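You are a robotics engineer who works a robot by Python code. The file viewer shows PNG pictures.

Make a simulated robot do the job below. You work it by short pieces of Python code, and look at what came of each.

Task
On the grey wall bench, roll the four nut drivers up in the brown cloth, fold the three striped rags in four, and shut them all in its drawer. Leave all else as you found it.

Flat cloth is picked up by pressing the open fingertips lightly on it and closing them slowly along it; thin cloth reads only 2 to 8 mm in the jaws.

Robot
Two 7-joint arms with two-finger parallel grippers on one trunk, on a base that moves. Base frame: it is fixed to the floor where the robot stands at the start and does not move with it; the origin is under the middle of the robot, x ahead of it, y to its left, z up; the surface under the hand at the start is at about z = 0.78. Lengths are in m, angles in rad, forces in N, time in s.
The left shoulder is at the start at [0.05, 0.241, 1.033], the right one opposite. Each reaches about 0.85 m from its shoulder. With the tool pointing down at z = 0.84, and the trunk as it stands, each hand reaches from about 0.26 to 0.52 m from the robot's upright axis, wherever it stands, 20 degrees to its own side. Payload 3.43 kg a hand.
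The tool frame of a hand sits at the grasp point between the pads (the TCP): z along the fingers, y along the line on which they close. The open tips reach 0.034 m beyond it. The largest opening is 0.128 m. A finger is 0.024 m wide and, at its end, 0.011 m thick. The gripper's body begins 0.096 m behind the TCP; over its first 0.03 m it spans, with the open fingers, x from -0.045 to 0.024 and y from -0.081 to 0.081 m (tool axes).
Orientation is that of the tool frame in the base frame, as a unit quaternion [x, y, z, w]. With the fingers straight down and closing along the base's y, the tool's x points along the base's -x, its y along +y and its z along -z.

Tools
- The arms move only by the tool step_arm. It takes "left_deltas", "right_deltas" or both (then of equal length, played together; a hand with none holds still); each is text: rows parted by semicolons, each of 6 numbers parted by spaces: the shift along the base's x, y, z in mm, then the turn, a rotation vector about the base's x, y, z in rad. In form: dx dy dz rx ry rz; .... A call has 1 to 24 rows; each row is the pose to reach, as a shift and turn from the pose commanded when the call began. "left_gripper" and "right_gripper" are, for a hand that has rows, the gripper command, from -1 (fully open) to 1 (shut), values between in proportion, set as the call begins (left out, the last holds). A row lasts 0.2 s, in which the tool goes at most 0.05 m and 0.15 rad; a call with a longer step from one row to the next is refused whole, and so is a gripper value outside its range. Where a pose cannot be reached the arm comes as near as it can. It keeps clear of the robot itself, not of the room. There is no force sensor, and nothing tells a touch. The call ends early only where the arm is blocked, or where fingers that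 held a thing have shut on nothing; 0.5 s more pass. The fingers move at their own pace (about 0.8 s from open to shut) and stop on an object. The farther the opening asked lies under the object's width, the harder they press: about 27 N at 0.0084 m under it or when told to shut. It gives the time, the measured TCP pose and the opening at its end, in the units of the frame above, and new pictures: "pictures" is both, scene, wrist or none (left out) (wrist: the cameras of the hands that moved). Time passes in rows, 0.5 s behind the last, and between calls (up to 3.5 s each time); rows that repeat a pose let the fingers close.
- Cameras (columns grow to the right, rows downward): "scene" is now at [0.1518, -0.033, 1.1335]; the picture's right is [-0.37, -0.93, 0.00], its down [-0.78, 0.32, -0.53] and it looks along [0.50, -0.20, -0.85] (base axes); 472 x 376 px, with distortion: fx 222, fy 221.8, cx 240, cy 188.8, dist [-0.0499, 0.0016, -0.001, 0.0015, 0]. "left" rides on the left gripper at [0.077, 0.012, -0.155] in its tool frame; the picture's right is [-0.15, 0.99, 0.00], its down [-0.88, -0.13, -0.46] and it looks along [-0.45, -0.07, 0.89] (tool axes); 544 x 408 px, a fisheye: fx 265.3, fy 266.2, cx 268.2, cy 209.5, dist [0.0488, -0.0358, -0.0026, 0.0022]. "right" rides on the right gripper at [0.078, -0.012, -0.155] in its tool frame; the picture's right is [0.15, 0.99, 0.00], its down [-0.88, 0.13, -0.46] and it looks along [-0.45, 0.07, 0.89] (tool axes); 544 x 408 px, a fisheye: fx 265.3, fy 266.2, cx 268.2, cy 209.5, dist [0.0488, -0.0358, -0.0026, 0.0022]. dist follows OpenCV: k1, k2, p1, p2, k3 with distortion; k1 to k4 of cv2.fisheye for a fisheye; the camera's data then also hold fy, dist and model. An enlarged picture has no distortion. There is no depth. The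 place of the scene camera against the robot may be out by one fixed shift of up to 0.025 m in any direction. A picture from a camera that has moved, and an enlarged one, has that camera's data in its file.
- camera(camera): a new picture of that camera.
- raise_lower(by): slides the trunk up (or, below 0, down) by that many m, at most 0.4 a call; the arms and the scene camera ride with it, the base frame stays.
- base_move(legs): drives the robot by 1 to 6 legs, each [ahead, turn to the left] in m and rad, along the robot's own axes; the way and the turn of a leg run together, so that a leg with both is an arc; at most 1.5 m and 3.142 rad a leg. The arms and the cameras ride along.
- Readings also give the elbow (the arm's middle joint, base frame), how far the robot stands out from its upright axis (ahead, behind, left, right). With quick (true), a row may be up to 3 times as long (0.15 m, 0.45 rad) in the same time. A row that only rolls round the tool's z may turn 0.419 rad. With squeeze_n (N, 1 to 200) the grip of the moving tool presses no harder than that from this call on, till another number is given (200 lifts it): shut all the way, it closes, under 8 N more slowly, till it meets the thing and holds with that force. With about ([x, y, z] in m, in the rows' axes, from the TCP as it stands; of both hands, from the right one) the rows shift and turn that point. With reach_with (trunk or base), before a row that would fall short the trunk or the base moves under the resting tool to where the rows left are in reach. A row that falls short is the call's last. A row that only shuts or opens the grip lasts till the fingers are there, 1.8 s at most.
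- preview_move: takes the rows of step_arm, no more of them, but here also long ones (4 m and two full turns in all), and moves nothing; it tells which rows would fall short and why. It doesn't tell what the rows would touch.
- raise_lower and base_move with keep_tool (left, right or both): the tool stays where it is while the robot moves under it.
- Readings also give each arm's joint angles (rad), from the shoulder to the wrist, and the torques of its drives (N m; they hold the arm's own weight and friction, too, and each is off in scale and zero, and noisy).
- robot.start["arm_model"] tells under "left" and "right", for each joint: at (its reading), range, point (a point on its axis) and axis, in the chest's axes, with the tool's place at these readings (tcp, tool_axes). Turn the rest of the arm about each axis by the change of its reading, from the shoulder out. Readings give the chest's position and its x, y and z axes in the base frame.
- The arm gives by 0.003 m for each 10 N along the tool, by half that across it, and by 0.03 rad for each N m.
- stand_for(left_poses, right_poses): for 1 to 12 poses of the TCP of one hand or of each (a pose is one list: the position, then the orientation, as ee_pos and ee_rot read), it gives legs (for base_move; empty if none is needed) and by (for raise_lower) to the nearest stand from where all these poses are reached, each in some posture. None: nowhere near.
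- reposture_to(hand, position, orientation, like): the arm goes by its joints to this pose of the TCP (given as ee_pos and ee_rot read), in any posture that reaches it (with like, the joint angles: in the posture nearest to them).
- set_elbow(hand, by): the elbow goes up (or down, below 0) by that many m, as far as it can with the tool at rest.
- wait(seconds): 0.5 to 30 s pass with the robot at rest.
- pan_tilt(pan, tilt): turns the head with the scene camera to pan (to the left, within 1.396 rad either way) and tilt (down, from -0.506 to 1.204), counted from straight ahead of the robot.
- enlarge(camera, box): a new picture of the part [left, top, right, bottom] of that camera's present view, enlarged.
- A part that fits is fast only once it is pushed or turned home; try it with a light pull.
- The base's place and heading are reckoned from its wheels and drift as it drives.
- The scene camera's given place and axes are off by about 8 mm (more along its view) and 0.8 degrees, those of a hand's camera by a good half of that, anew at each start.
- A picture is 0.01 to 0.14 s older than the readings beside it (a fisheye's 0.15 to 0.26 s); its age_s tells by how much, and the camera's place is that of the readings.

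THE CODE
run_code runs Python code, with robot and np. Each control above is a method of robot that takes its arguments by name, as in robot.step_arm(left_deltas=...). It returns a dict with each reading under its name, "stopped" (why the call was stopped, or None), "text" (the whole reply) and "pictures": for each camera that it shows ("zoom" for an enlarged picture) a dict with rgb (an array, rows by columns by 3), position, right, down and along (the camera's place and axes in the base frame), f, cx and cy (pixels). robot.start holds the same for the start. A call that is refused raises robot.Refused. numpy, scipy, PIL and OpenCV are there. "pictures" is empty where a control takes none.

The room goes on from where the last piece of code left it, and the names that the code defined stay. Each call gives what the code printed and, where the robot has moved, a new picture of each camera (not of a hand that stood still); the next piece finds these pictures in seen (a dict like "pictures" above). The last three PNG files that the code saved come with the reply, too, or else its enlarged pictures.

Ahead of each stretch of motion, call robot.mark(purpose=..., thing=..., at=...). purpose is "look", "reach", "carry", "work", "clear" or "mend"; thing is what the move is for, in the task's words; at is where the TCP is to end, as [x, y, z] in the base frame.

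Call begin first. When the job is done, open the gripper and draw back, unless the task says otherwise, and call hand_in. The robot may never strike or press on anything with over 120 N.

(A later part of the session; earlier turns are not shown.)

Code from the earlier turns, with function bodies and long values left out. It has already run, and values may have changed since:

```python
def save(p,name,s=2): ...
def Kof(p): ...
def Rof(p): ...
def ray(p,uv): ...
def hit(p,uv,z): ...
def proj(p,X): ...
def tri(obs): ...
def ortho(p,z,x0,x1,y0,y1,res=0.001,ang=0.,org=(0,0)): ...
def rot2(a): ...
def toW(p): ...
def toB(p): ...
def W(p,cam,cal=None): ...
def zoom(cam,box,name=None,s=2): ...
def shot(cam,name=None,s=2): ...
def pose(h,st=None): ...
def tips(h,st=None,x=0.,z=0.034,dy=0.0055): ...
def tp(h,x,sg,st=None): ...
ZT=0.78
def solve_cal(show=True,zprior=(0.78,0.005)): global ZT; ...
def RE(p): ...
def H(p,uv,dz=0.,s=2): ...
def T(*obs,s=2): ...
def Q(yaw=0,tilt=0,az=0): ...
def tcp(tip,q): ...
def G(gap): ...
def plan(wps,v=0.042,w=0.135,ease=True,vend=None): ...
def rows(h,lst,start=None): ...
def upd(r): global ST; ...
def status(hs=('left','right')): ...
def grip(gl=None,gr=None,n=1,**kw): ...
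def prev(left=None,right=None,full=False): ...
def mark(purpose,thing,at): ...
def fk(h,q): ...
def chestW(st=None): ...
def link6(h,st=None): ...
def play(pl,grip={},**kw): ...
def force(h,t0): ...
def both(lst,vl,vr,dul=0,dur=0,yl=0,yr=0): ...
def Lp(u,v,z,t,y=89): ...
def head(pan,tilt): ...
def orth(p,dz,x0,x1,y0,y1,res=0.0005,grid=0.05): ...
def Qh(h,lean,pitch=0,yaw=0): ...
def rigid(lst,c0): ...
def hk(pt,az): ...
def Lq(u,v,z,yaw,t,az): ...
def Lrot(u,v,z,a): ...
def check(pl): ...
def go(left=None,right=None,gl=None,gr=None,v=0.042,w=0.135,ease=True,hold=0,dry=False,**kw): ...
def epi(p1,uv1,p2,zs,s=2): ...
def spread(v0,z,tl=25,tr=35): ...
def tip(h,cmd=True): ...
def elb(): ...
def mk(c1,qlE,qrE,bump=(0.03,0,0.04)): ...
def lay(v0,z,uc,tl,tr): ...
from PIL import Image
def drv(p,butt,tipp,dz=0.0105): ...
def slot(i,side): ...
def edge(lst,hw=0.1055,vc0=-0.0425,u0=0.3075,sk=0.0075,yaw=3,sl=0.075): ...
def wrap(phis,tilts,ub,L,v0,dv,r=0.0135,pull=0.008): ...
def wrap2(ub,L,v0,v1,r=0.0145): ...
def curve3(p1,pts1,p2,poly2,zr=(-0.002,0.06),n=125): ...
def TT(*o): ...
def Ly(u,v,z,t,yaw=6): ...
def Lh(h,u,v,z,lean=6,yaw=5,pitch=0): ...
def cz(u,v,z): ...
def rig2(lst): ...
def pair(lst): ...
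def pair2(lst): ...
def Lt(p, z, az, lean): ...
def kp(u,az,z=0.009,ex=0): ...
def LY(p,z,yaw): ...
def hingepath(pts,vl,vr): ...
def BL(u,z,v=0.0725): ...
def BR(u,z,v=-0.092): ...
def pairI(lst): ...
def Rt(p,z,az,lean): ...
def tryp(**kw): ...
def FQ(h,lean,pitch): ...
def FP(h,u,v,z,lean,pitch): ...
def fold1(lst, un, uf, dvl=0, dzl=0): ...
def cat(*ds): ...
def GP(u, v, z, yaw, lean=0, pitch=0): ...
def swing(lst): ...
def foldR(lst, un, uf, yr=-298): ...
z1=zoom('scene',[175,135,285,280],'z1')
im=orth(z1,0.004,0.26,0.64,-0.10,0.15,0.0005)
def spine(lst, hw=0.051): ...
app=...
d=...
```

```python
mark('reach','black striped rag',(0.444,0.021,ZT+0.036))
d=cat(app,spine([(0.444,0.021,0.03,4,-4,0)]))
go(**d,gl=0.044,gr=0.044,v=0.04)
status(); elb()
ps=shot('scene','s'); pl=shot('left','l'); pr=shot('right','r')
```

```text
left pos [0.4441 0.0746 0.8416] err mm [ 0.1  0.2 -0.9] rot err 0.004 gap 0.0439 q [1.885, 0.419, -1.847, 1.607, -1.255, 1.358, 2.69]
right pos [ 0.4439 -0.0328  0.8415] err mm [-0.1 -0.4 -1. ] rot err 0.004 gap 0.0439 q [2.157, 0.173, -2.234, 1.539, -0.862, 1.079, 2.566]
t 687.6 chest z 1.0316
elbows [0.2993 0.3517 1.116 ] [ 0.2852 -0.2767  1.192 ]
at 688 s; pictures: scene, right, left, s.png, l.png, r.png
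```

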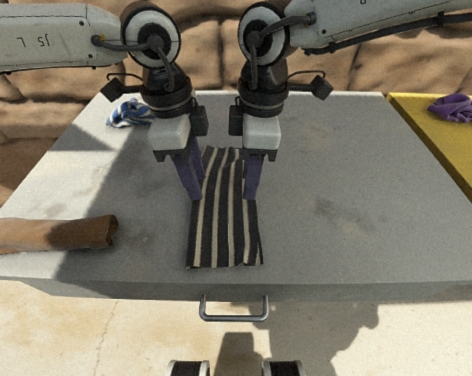

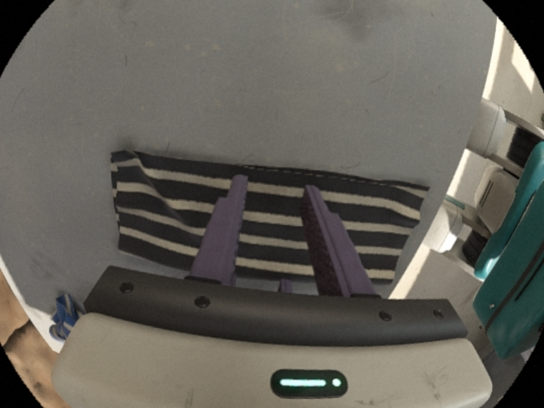

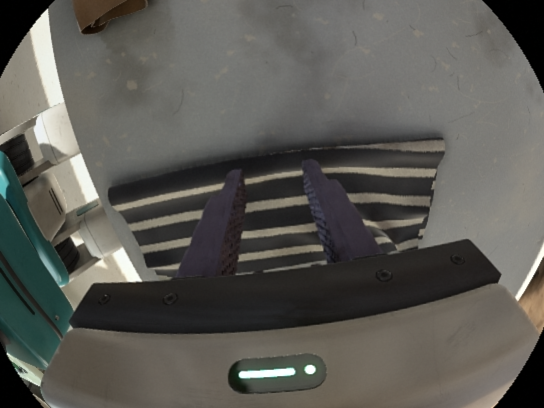

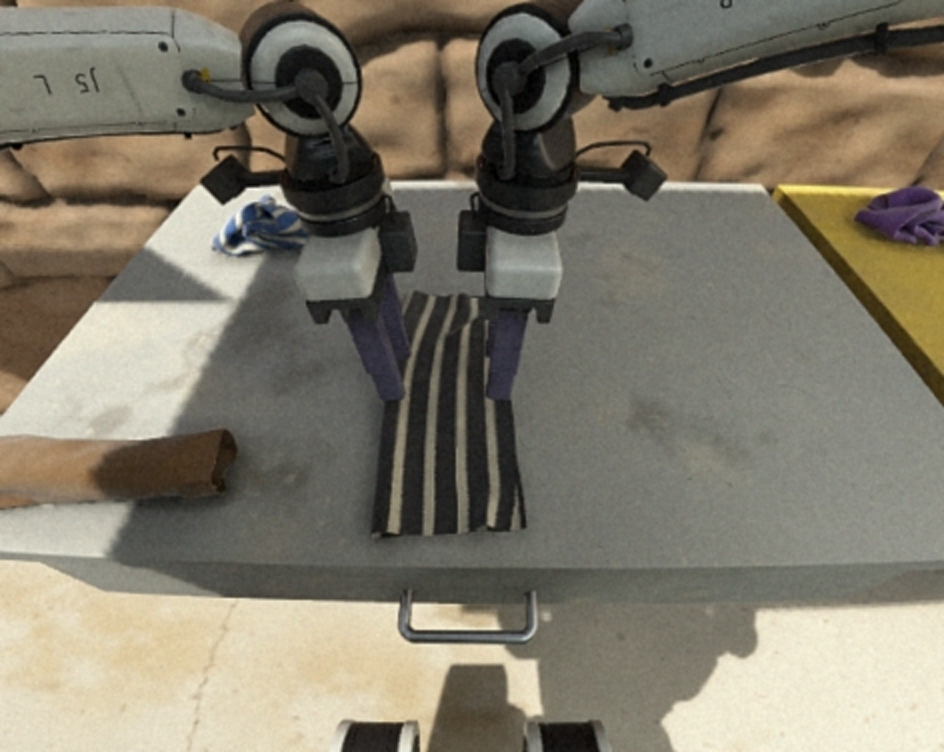

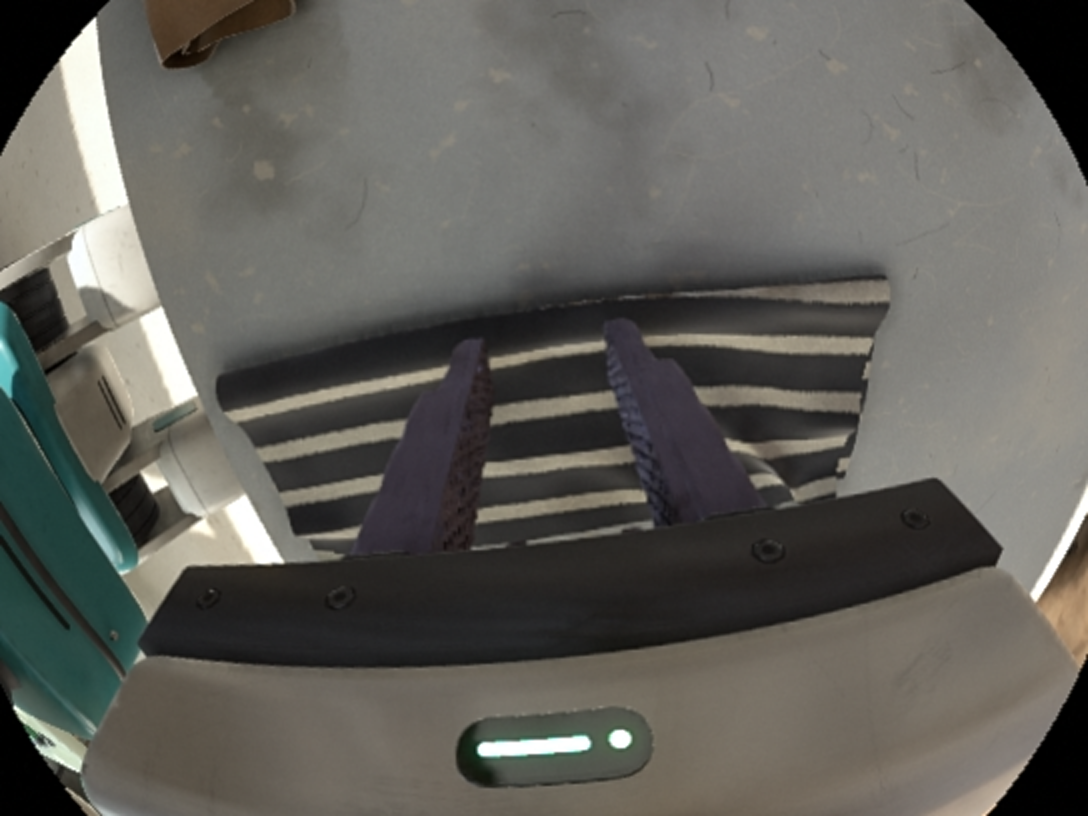

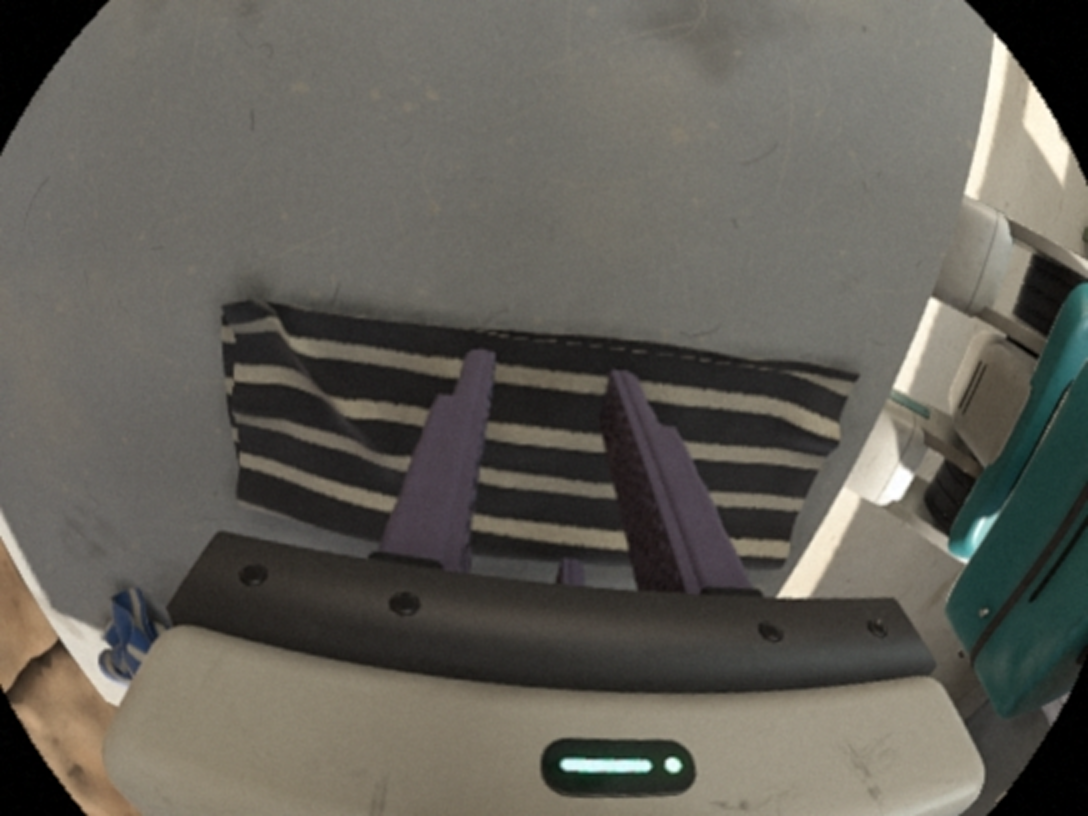

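```python
for nm,uv in (('L near fold',(219,376)),('L far fold',(888,277)),('L edge mid',(545,304))):
    print(nm,np.round(H(pl,uv,0.008),4))
for nm,uv in (('R far hem',(222,306)),('R near hem',(858,375)),('R edge mid',(552,334)),('R near top',(845,410)),('R far top',(236,340)),('R far fold',(238,496)),('R near fold',(787,560))):
    print(nm,np.round(H(pr,uv,0.003),4))
print(np.round(TT((pl,(888,280)),(ps,(413,292))),4),np.round(TT((pl,(219,380)),(ps,(373,536))),4))
```

```text
L near fold [[0.2882 0.0808 0.7866]]
L far fold [[0.5998 0.0832 0.7866]]
L edge mid [[0.4442 0.0866 0.7866]]
R far hem [[ 0.5976 -0.0381  0.7816]]
R near hem [[ 0.2918 -0.0505  0.7816]]
R edge mid [[ 0.4451 -0.0434  0.7816]]
R near top [[ 0.2904 -0.0304  0.7816]]
R far top [[ 0.5915 -0.0215  0.7816]]
R far fold [[0.6059 0.0764 0.7816]]
R near fold [[0.2771 0.0752 0.7816]]
Traceback (most recent call last):
  File "code258", line 5, in <module>
    print(np.round(TT((pl,(888,280)),(ps,(413,292))),4),np.round(TT((pl,(219,380)),(ps,(373,536))),4))
          ~~~~~~~~^^^^^^^^^^^^^^^^^^^^^^^^^^^^^^^^^^^^^
ValueError: setting an array element with a sequence. The requested array has an inhomogeneous shape after 1 dimensions. The detected shape was (2,) + inhomogeneous part.
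at 688 s; pictures: none, as the robot has not moved
```

```python
mark('reach','black striped rag',(0.444,0.021,ZT+0.036))
go(**spine([(0.444,0.021,0.010,3,-3,0,0.0495),(0.444,0.021,0.0024,3,-3,0,0.0495)]),v=[0.015,0.006])
status(); print(tip('left'),tip('right'))
mark('work','black striped rag',(0.444,0.021,ZT+0.036))
grip(gl=0,gr=0,squeeze_n=12,n=8)
status(); print(tip('left'),tip('right'))
ps=shot('scene','s'); pl=shot('left','l'); pr=shot('right','r')
```

```text
left pos [0.4441 0.0726 0.8169] err mm [0.1 0.3 2. ] rot err 0.006 gap 0.0439 q [1.848, 0.398, -1.876, 1.609, -1.299, 1.323, 2.71]
right pos [ 0.4443 -0.031   0.8169] err mm [ 0.3 -0.7  2. ] rot err 0.003 gap 0.0439 q [2.117, 0.143, -2.26, 1.532, -0.89, 1.04, 2.585]
t 688.8 chest z 1.0318
[0.444  0.0705 0.781 ] [ 0.444  -0.0285  0.781 ]
left pos [0.4436 0.0721 0.8169] err mm [-0.4 -0.1  2. ] rot err 0.007 gap 0.0054 q [1.85, 0.4, -1.876, 1.613, -1.3, 1.321, 2.719]
right pos [ 0.4447 -0.0304  0.8169] err mm [ 0.7 -0.2  2. ] rot err 0.003 gap 0.0058 q [2.119, 0.141, -2.26, 1.534, -0.892, 1.037, 2.587]
t 693.0 chest z 1.0316
[0.444  0.0705 0.781 ] [ 0.444  -0.0285  0.781 ]
at 693 s; pictures: scene, right, left, s.png, l.png, r.png
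```

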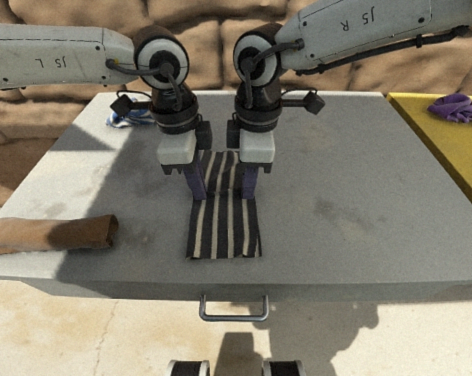

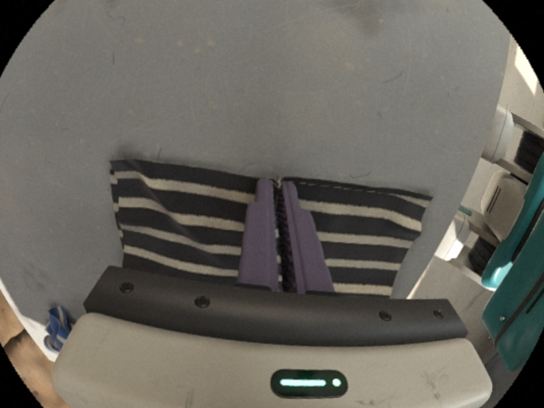

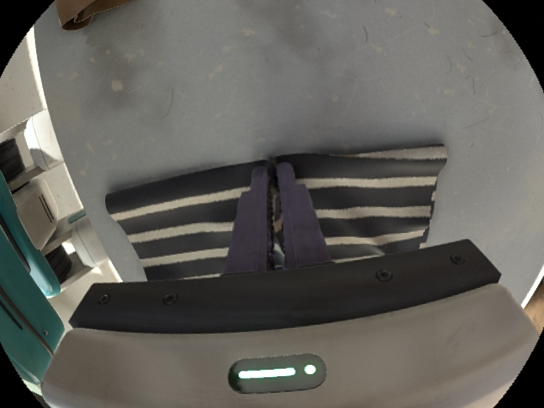

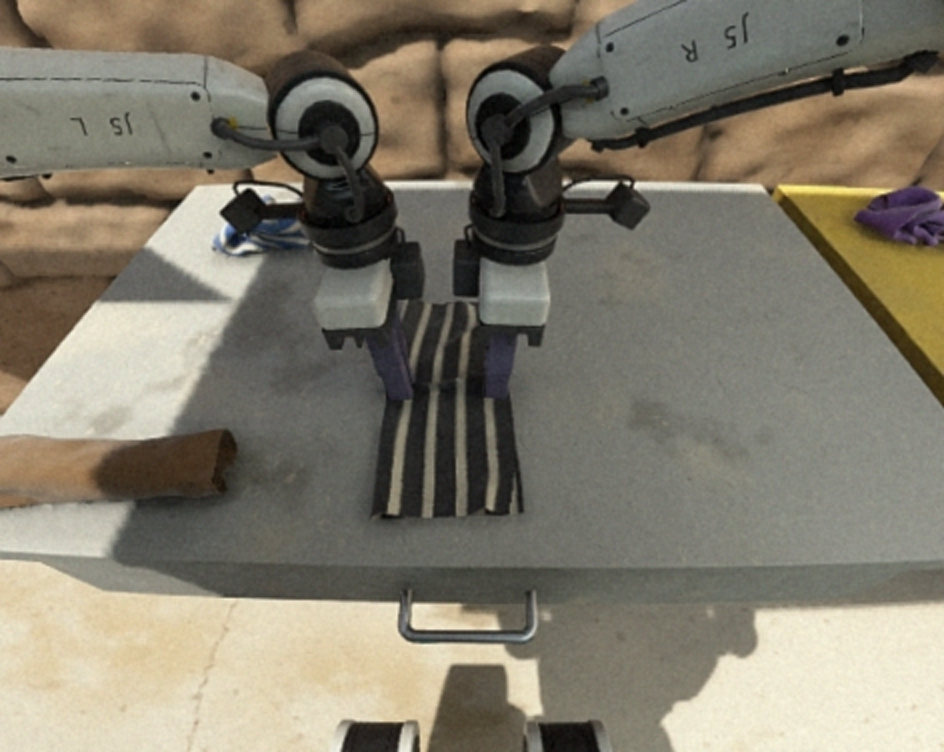

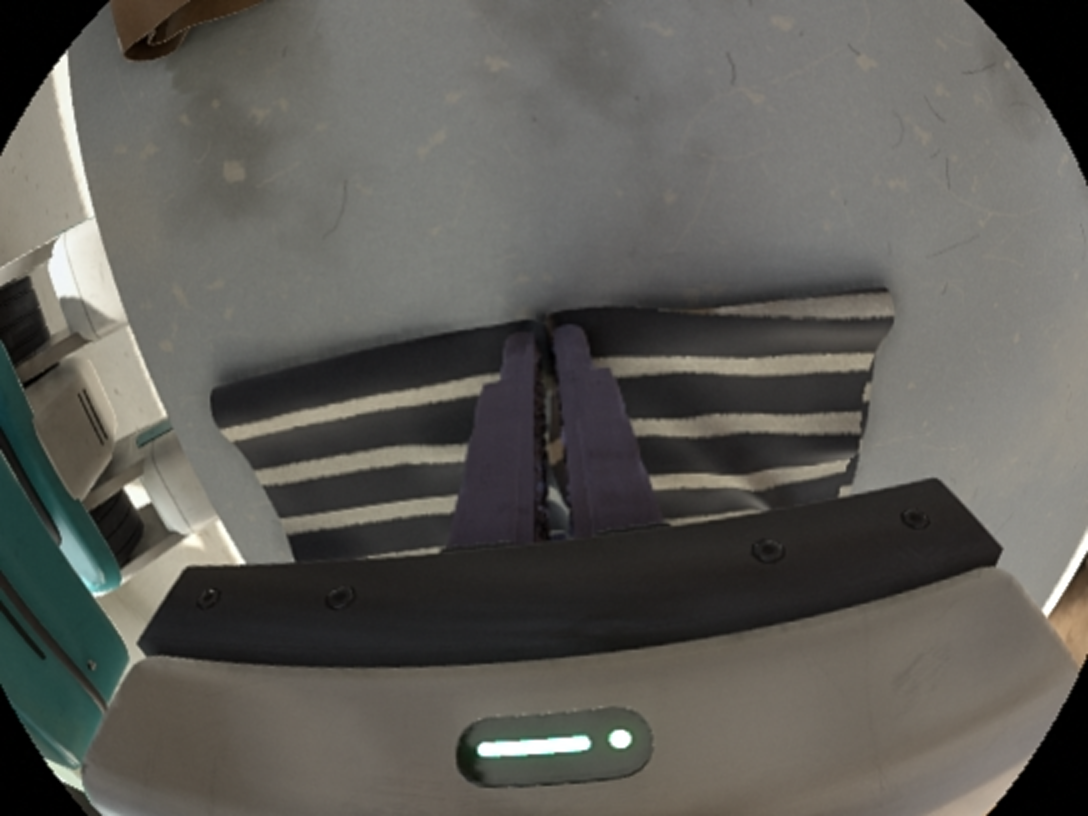

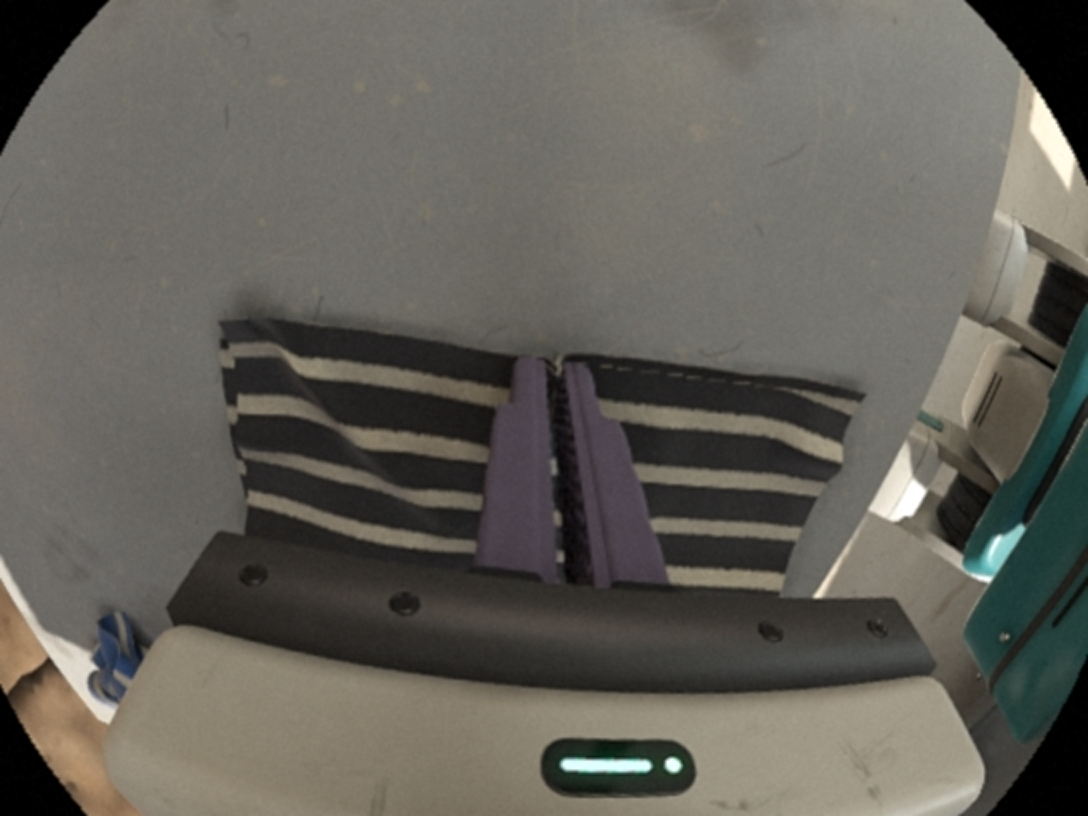

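```python
mark('work','black striped rag',(0.444,-0.02,ZT+0.20))
go(**spine([(0.444,0.021,0.02,3,-3,0,0.0495),(0.444,0.021,0.10,4,-3,0,0.0495),(0.444,0.021,0.165,5,-2,0,0.0495)]),gl=0,gr=0,squeeze_n=200,v=[0.008,0.02,0.02])
status()
ps=shot('scene','s'); z1=zoom('scene',[170,90,290,230],'z1')
```

```text
left pos [0.4439 0.074  0.9773] err mm [-0.1  0.5 -0.1] rot err 0.006 gap 0.0043 q [2.065, 0.387, -1.703, 1.44, -1.08, 1.618, 2.625]
right pos [ 0.4438 -0.03    0.9773] err mm [-0.2 -0.3 -0.3] rot err 0.004 gap 0.005 q [2.327, 0.154, -2.108, 1.347, -0.735, 1.419, 2.496]
t 696.1 chest z 1.0316
at 697 s; pictures: scene, right, left, s.png, z1.png
```

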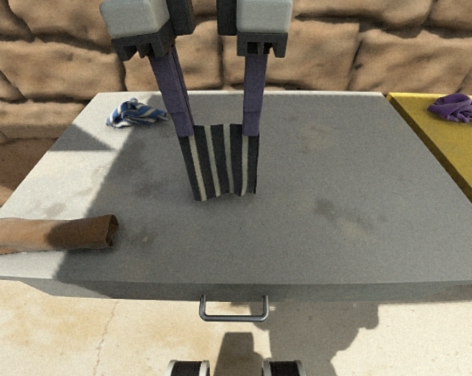

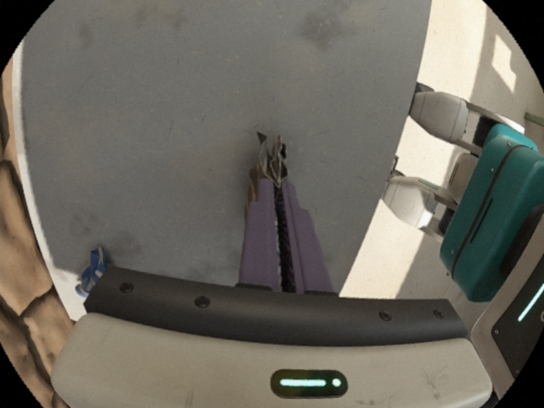

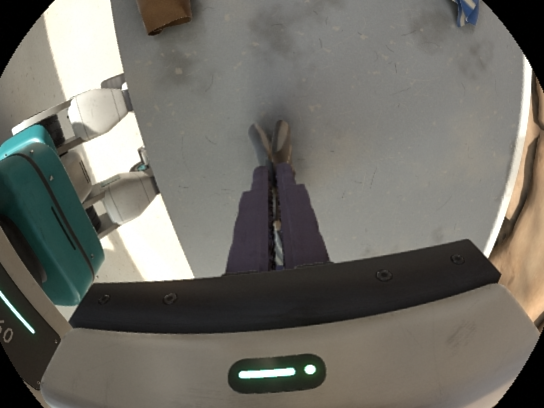

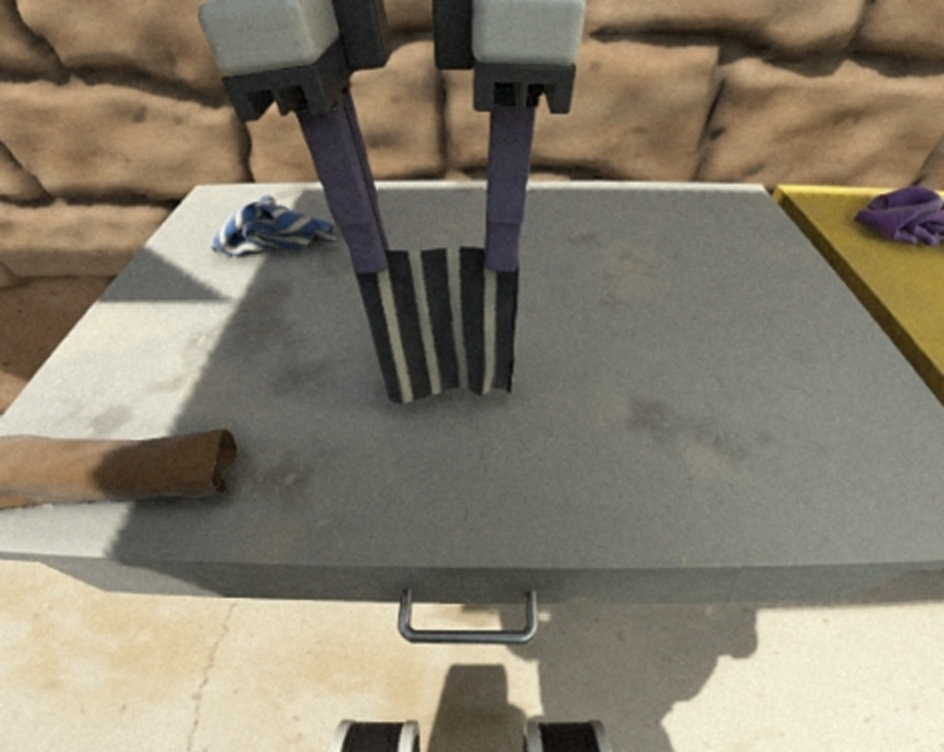

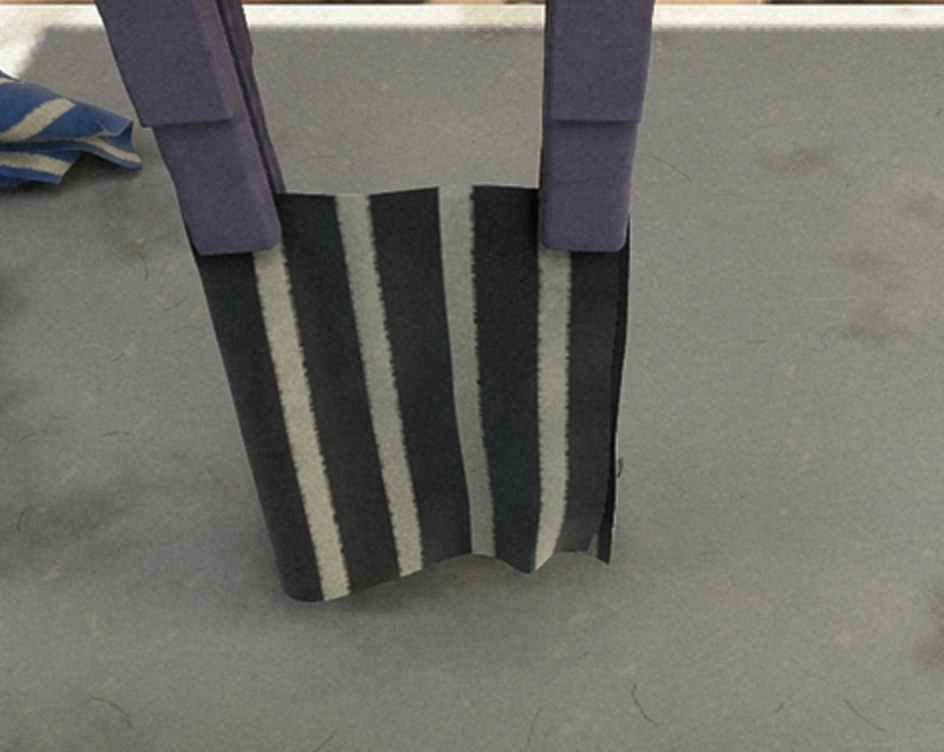

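```python
def laypath(vc,ll,lr,u0=0.455,u1=0.305,p=4,hw=0.0495,z0=0.15):
    return [(u0,vc,z0,ll,lr,0,hw),(u0-0.02,vc,0.125,ll,lr,0,hw),(u0-0.055,vc,0.088,ll,lr,0,hw),(u0-0.095,vc,0.050,ll,lr,p/2,hw),(u0-0.13,vc,0.022,ll,lr,p,hw),(u1,vc,0.011,ll,lr,p,hw)]
for vc in (-0.20,-0.23,-0.26):
  for ll,lr in ((6,-2),(10,0),(14,2),(18,4)):
    print(vc,ll,lr,tryp(**spine(laypath(vc,ll,lr)),v=0.05)[:150])
```

```text
-0.2 6 -2 left hand would fall short: row 5, 9, 10 (row 5: the arm would meet the robot's body; short by 0.012 m and 0.0 rad; another posture of the arm reaches
-0.2 10 0 left hand would fall short: row 9, 10 (row 9: the arm would meet the robot's body; short by 0.008 m and 0.0 rad; another posture of the arm reaches th
-0.2 14 2 left hand would fall short: row 10 (row 10: the arm would meet the robot's body; short by 0.017 m and 0.0 rad; another posture of the arm reaches the 
-0.2 18 4 OK
-0.23 6 -2 left hand would fall short: row 5, 6, 7, 8, 10, 11 (row 5: the arm would meet the robot's body; short by 0.006 m and 0.0 rad; another posture of the a
-0.23 10 0 left hand would fall short: row 6, 10, 11 (row 6: the arm would meet the robot's body; short by 0.035 m and 0.035 rad; another posture of the arm reac
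-0.23 14 2 left hand would fall short: row 6, 10, 11 (row 6: the arm would meet the robot's body; short by 0.008 m and 0.017 rad; another posture of the arm reac
-0.23 18 4 left hand would fall short: row 10, 11 (row 10: the arm would meet the robot's body; short by 0.006 m and 0.0 rad; another posture of the arm reaches 
-0.26 6 -2 left hand would fall short: row 5, 6, 7, 8, 9, 10, 11 (row 5: the arm would meet the robot's body; short by 0.02 m and 0.0 rad; no clear posture reach
-0.26 10 0 left hand would fall short: row 5, 6, 7, 8, 9, 10, 11 (row 5: the arm would meet the robot's body; short by 0.009 m and 0.0 rad; another posture of th
-0.26 14 2 left hand would fall short: row 6, 7, 10, 11 (row 6: the arm would meet the robot's body; short by 0.045 m and 0.035 rad; another posture of the arm r
-0.26 18 4 left hand would fall short: row 6, 10, 11 (row 6: the arm would meet the robot's body; short by 0.027 m and 0.035 rad; another posture of the arm reac
at 698 s; pictures: scene
```

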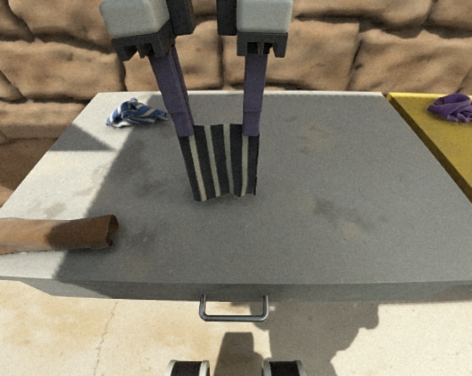

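```python
for vc in (-0.22,-0.25):
 for u1,p in ((0.32,0),(0.35,0),(0.35,5)):
  for ll,lr in ((12,2),(16,5),(20,8)):
    lst=[(0.48,-0.10,0.165,ll,lr,0,0.0495)]+laypath(vc,ll,lr,u0=u1+0.15,u1=u1,p=p)
    print(vc,u1,p,ll,lr,tryp(**spine(lst),v=0.05)[:110])
```

```text
-0.22 0.32 0 12 2 left hand would fall short: row 6 (row 6: the arm would meet the robot's body; short by 0.019 m and 0.0 rad; a
-0.22 0.32 0 16 5 OK
-0.22 0.32 0 20 8 OK
-0.22 0.35 0 12 2 left hand would fall short: row 6, 7 (row 6: the arm would meet the robot's body; short by 0.039 m and 0.0 rad
-0.22 0.35 0 16 5 left hand would fall short: row 6 (row 6: the arm would meet the robot's body; short by 0.019 m and 0.0 rad; a
-0.22 0.35 0 20 8 OK
-0.22 0.35 5 12 2 left hand would fall short: row 6, 7, 11 (row 6: the arm would meet the robot's body; short by 0.04 m and 0.0 
-0.22 0.35 5 16 5 left hand would fall short: row 6 (row 6: the arm would meet the robot's body; short by 0.018 m and 0.0 rad; a
-0.22 0.35 5 20 8 OK
-0.25 0.32 0 12 2 left hand would fall short: row 6, 7, 8, 11 (row 6: the arm would meet the robot's body; short by 0.045 m and 
-0.25 0.32 0 16 5 left hand would fall short: row 6, 7, 11 (row 6: the arm would meet the robot's body; short by 0.023 m and 0.0
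-0.25 0.32 0 20 8 OK
-0.25 0.35 0 12 2 left hand would fall short: row 5, 6, 7, 8 (row 5: the arm would meet the robot's body; short by 0.009 m and 0
-0.25 0.35 0 16 5 left hand would fall short: row 6, 7 (row 6: the arm would meet the robot's body; short by 0.039 m and 0.0 rad
-0.25 0.35 0 20 8 left hand would fall short: row 6 (row 6: the arm would meet the robot's body; short by 0.021 m and 0.0 rad; a
-0.25 0.35 5 12 2 left hand would fall short: row 5, 6, 7, 8, 10, 11 (row 5: the arm would meet the robot's body; short by 0.011
-0.25 0.35 5 16 5 left hand would fall short: row 6, 7, 11 (row 6: the arm would meet the robot's body; short by 0.04 m and 0.0 
-0.25 0.35 5 20 8 left hand would fall short: row 6, 11 (row 6: the arm would meet the robot's body; short by 0.021 m and 0.0 ra
at 698 s; pictures: scene
```

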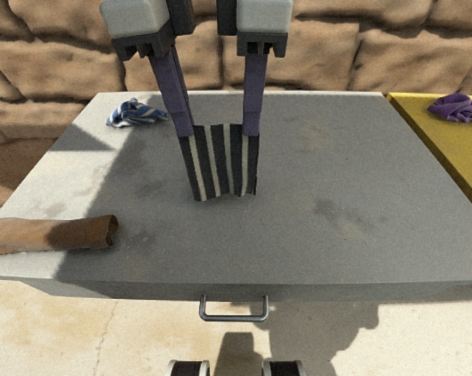

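```python
lst=[(0.46,-0.10,0.168,12,2,0,0.0495)]+laypath(-0.22,17,5,u0=0.468,u1=0.315,p=0,z0=0.155)
print(tryp(**spine(lst),v=0.03))
mark('carry','black striped rag',(0.315,-0.22,ZT+0.045))
go(**spine(lst[:2]),v=0.028)
status()
ps=shot('scene','s')
```

```text
OK
left pos [ 0.4678 -0.1603  0.9653] err mm [-0.2  0.3 -0.8] rot err 0.005 gap 0.0043 q [1.943, -0.237, -1.632, 0.771, -1.061, 1.471, 2.599]
right pos [ 0.4679 -0.2673  0.9671] err mm [-0.1 -0.7 -0.3] rot err 0.005 gap 0.005 q [2.342, 0.637, -2.208, 1.48, -1.042, 1.58, 2.206]
t 700.5 chest z 1.0314
at 701 s; pictures: scene, right, left, s.png
```

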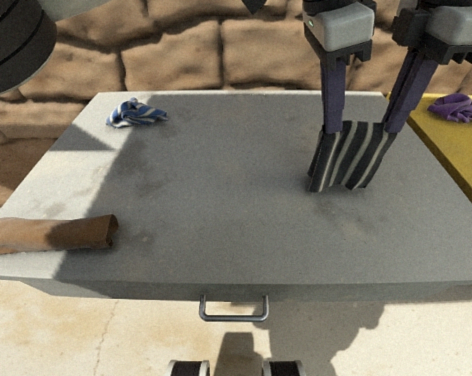

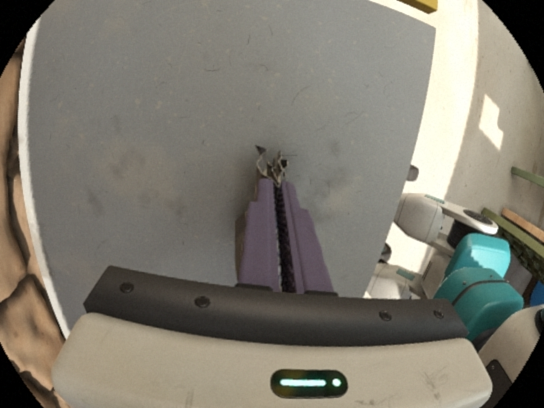

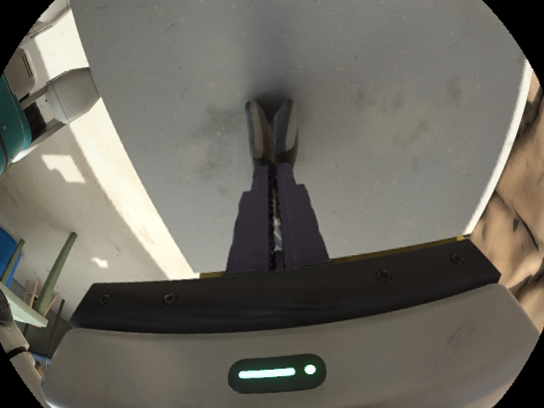

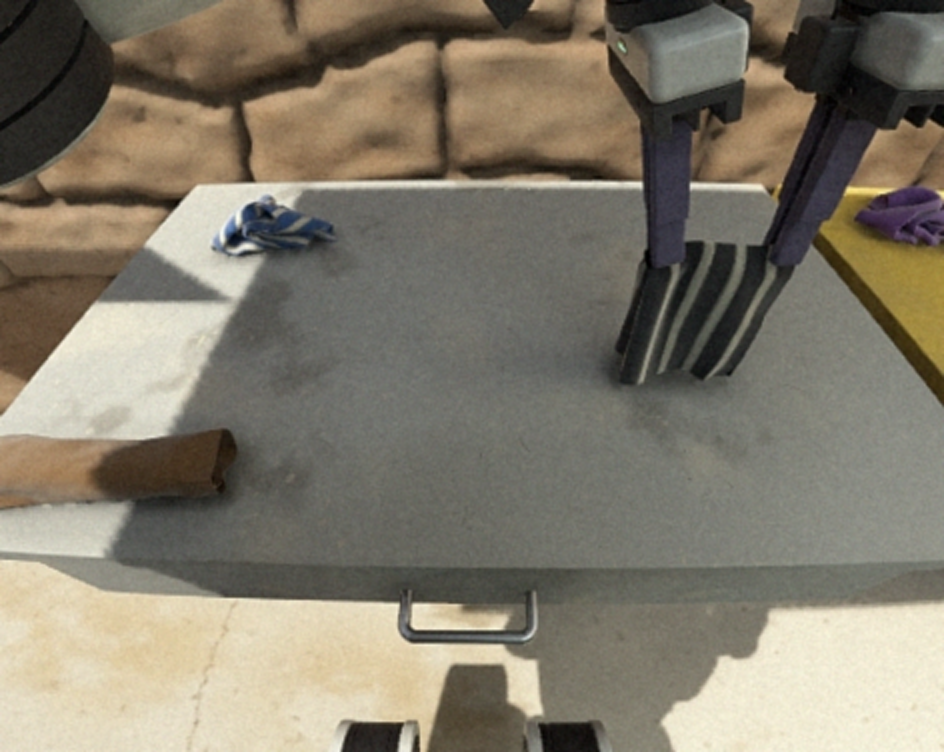

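```python
lst=[(u,-0.22,z,ll,lr,0,0.0497) for u,z,ll,lr in ((0.452,0.135,16,5),(0.41,0.11,15,5),(0.375,0.08,15,5),(0.345,0.05,15,5),(0.325,0.025,16,5),(0.313,0.011,16,5))]
print(tryp(**spine(lst),v=0.018))
go(**spine(lst),v=0.018)
status(); elb()
ps=shot('scene','s'); z1=zoom('scene',[290,170,420,290],'z1'); pr=shot('right','r')
```

```text
OK
left pos [ 0.3132 -0.1602  0.8221] err mm [ 0.2  0.8 -0.2] rot err 0.006 gap 0.0047 q [2.196, -0.208, -2.079, 1.635, -0.843, 0.724, 3.012]
right pos [ 0.3124 -0.2666  0.8253] err mm [-0.6  0.1  1.9] rot err 0.006 gap 0.005 q [2.211, 1.051, -2.185, 2.278, -1.407, 1.424, 2.69]
t 704.1 chest z 1.0315
elbows [0.2692 0.1623 1.199 ] [ 0.164  -0.4999  1.123 ]
at 704 s; pictures: scene, right, left, s.png, z1.png, r.png
```

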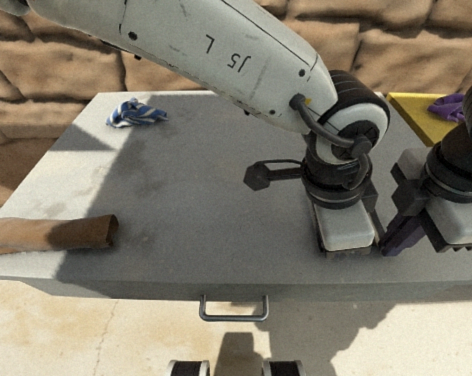

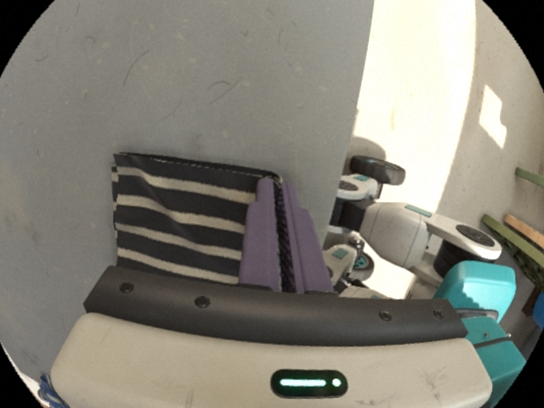

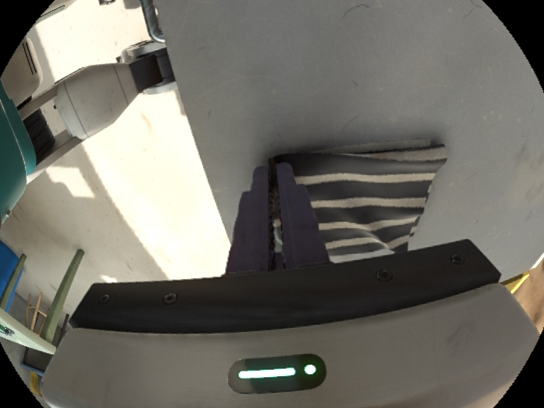

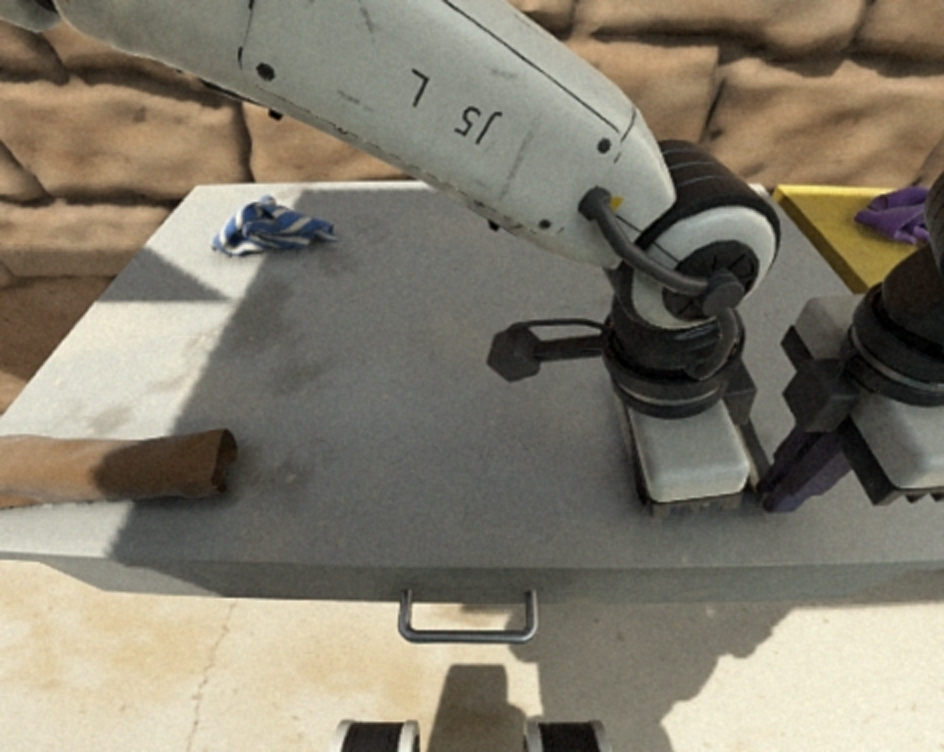

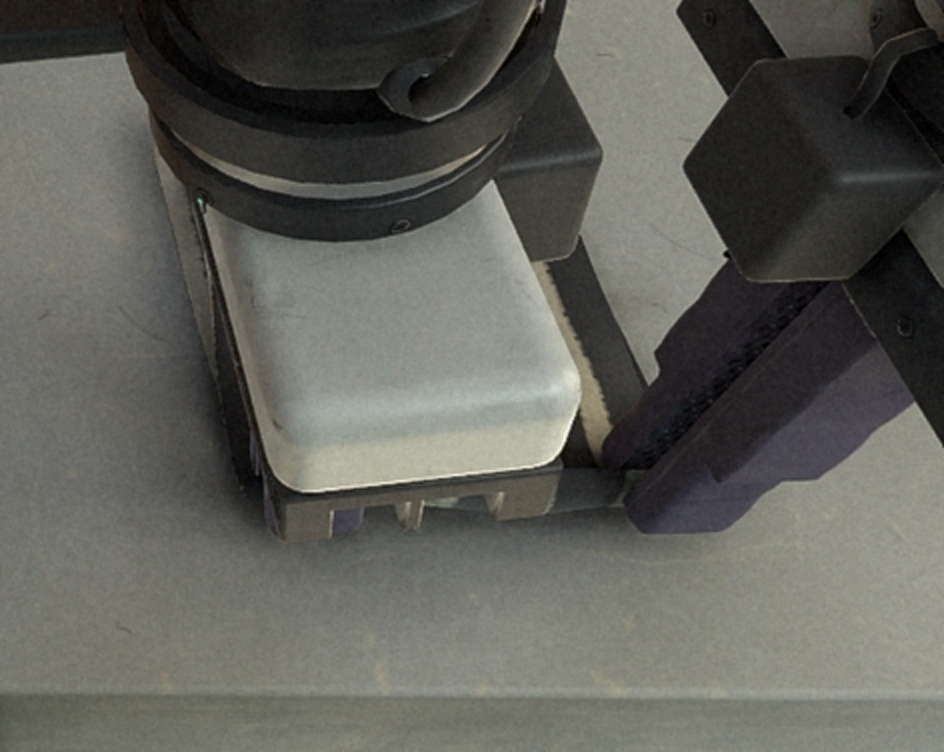

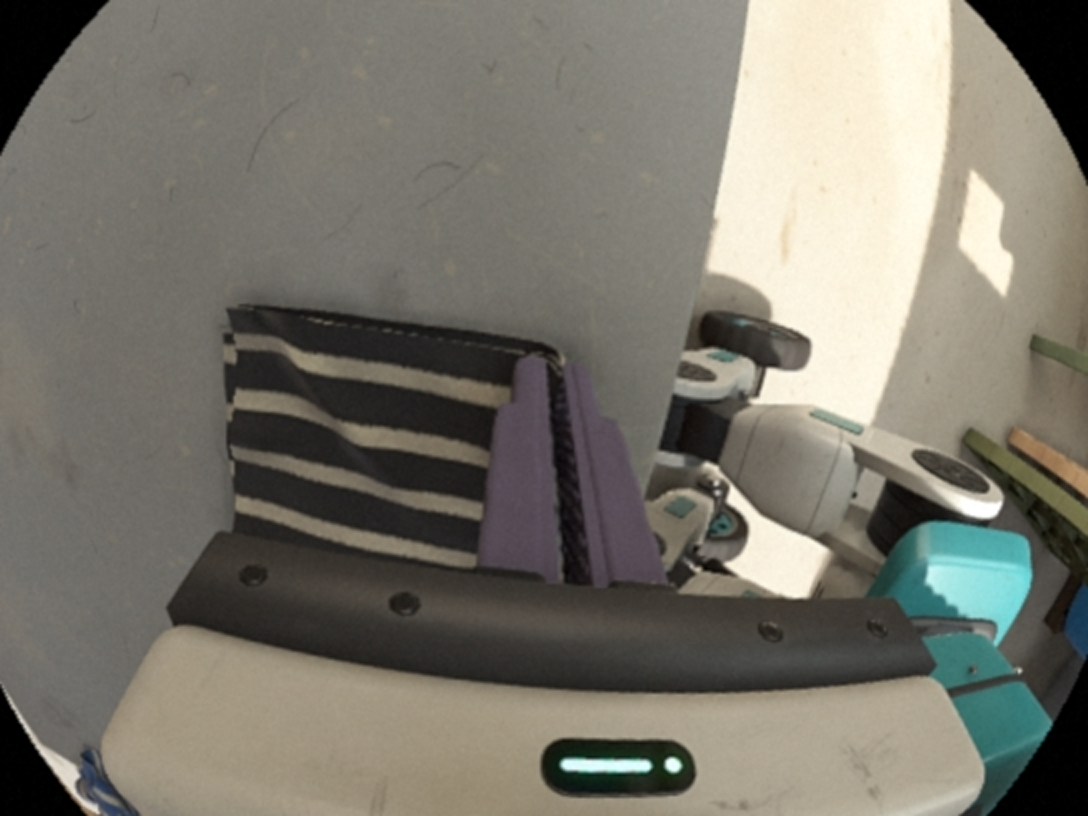

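```python
zb=zoom('scene',[98,85,178,145],'zb')
```

```text
at 704 s; pictures: zb.png
```

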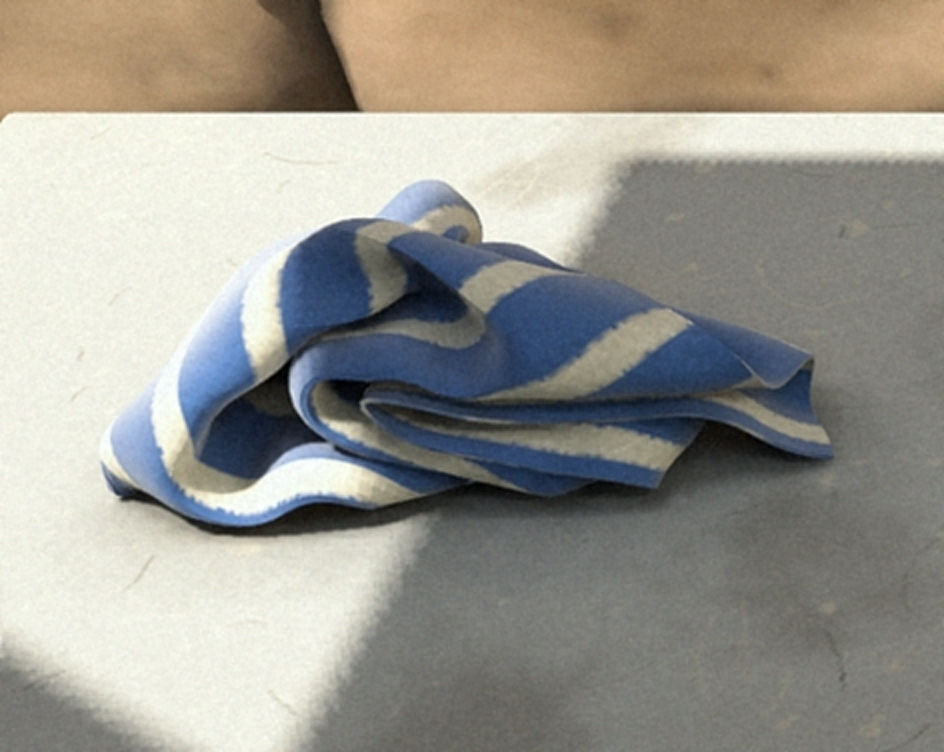

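```python
print(H(zb,(832,457),0.003),H(zb,(657,487),0.004),H(zb,(365,403),0.02))
d1=spine([(0.305,-0.22,0.016,16,5,0,0.0497),(0.303,-0.215,0.05,16,5,0,0.0497)])
d2=dict(left=[GP(0.36,-0.06,0.12,250,12,5),Lq(0.52,0.15,0.12,205,25,0),Lq(0.665,0.235,0.07,180,40,0)],
        right=[GP(0.33,-0.29,0.12,-262,3,0),GP(0.38,-0.29,0.18,-225,-5,12),Rt((0.42,-0.25),0.22,30,35)])
print(tryp(**cat(d1,d2),v=0.045))
```

```text
[[0.7299 0.2028 0.7816]] [[0.7145 0.2451 0.7826]] [[0.7291 0.3202 0.7986]]
OK
at 704 s; pictures: scene
```

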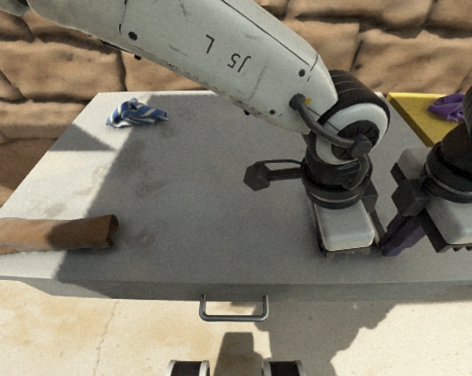

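```python
mark('clear','black striped rag',(0.303,-0.215,ZT+0.085))
grip(gl=0.02,gr=0.02,n=3)
go(**d1,v=[0.008,0.02])
mark('reach','blue striped rag',(0.643,0.235,ZT+0.096))
go(**d2,gl=0.035,gr=0.035,v=0.045)
status(); elb()
ps=shot('scene','s'); pl=shot('left','l'); z1=zoom('scene',[290,170,420,290],'z1')
```

```text
left pos [0.6435 0.2353 0.874 ] err mm [ 0.3  0.3 -0.6] rot err 0.003 gap 0.0346 q [2.009, 0.628, -2.166, 1.506, -1.791, 0.826, 1.028]
right pos [ 0.4037 -0.2598  1.0262] err mm [ 0.5 -0.1 -0.2] rot err 0.002 gap 0.0353 q [2.328, 1.29, -1.728, 2.108, -1.299, 1.37, 0.354]
t 711.4 chest z 1.0316
elbows [0.2612 0.4116 1.132 ] [ 0.1005 -0.5319  1.101 ]
at 711 s; pictures: scene, right, left, s.png, l.png, z1.png
```

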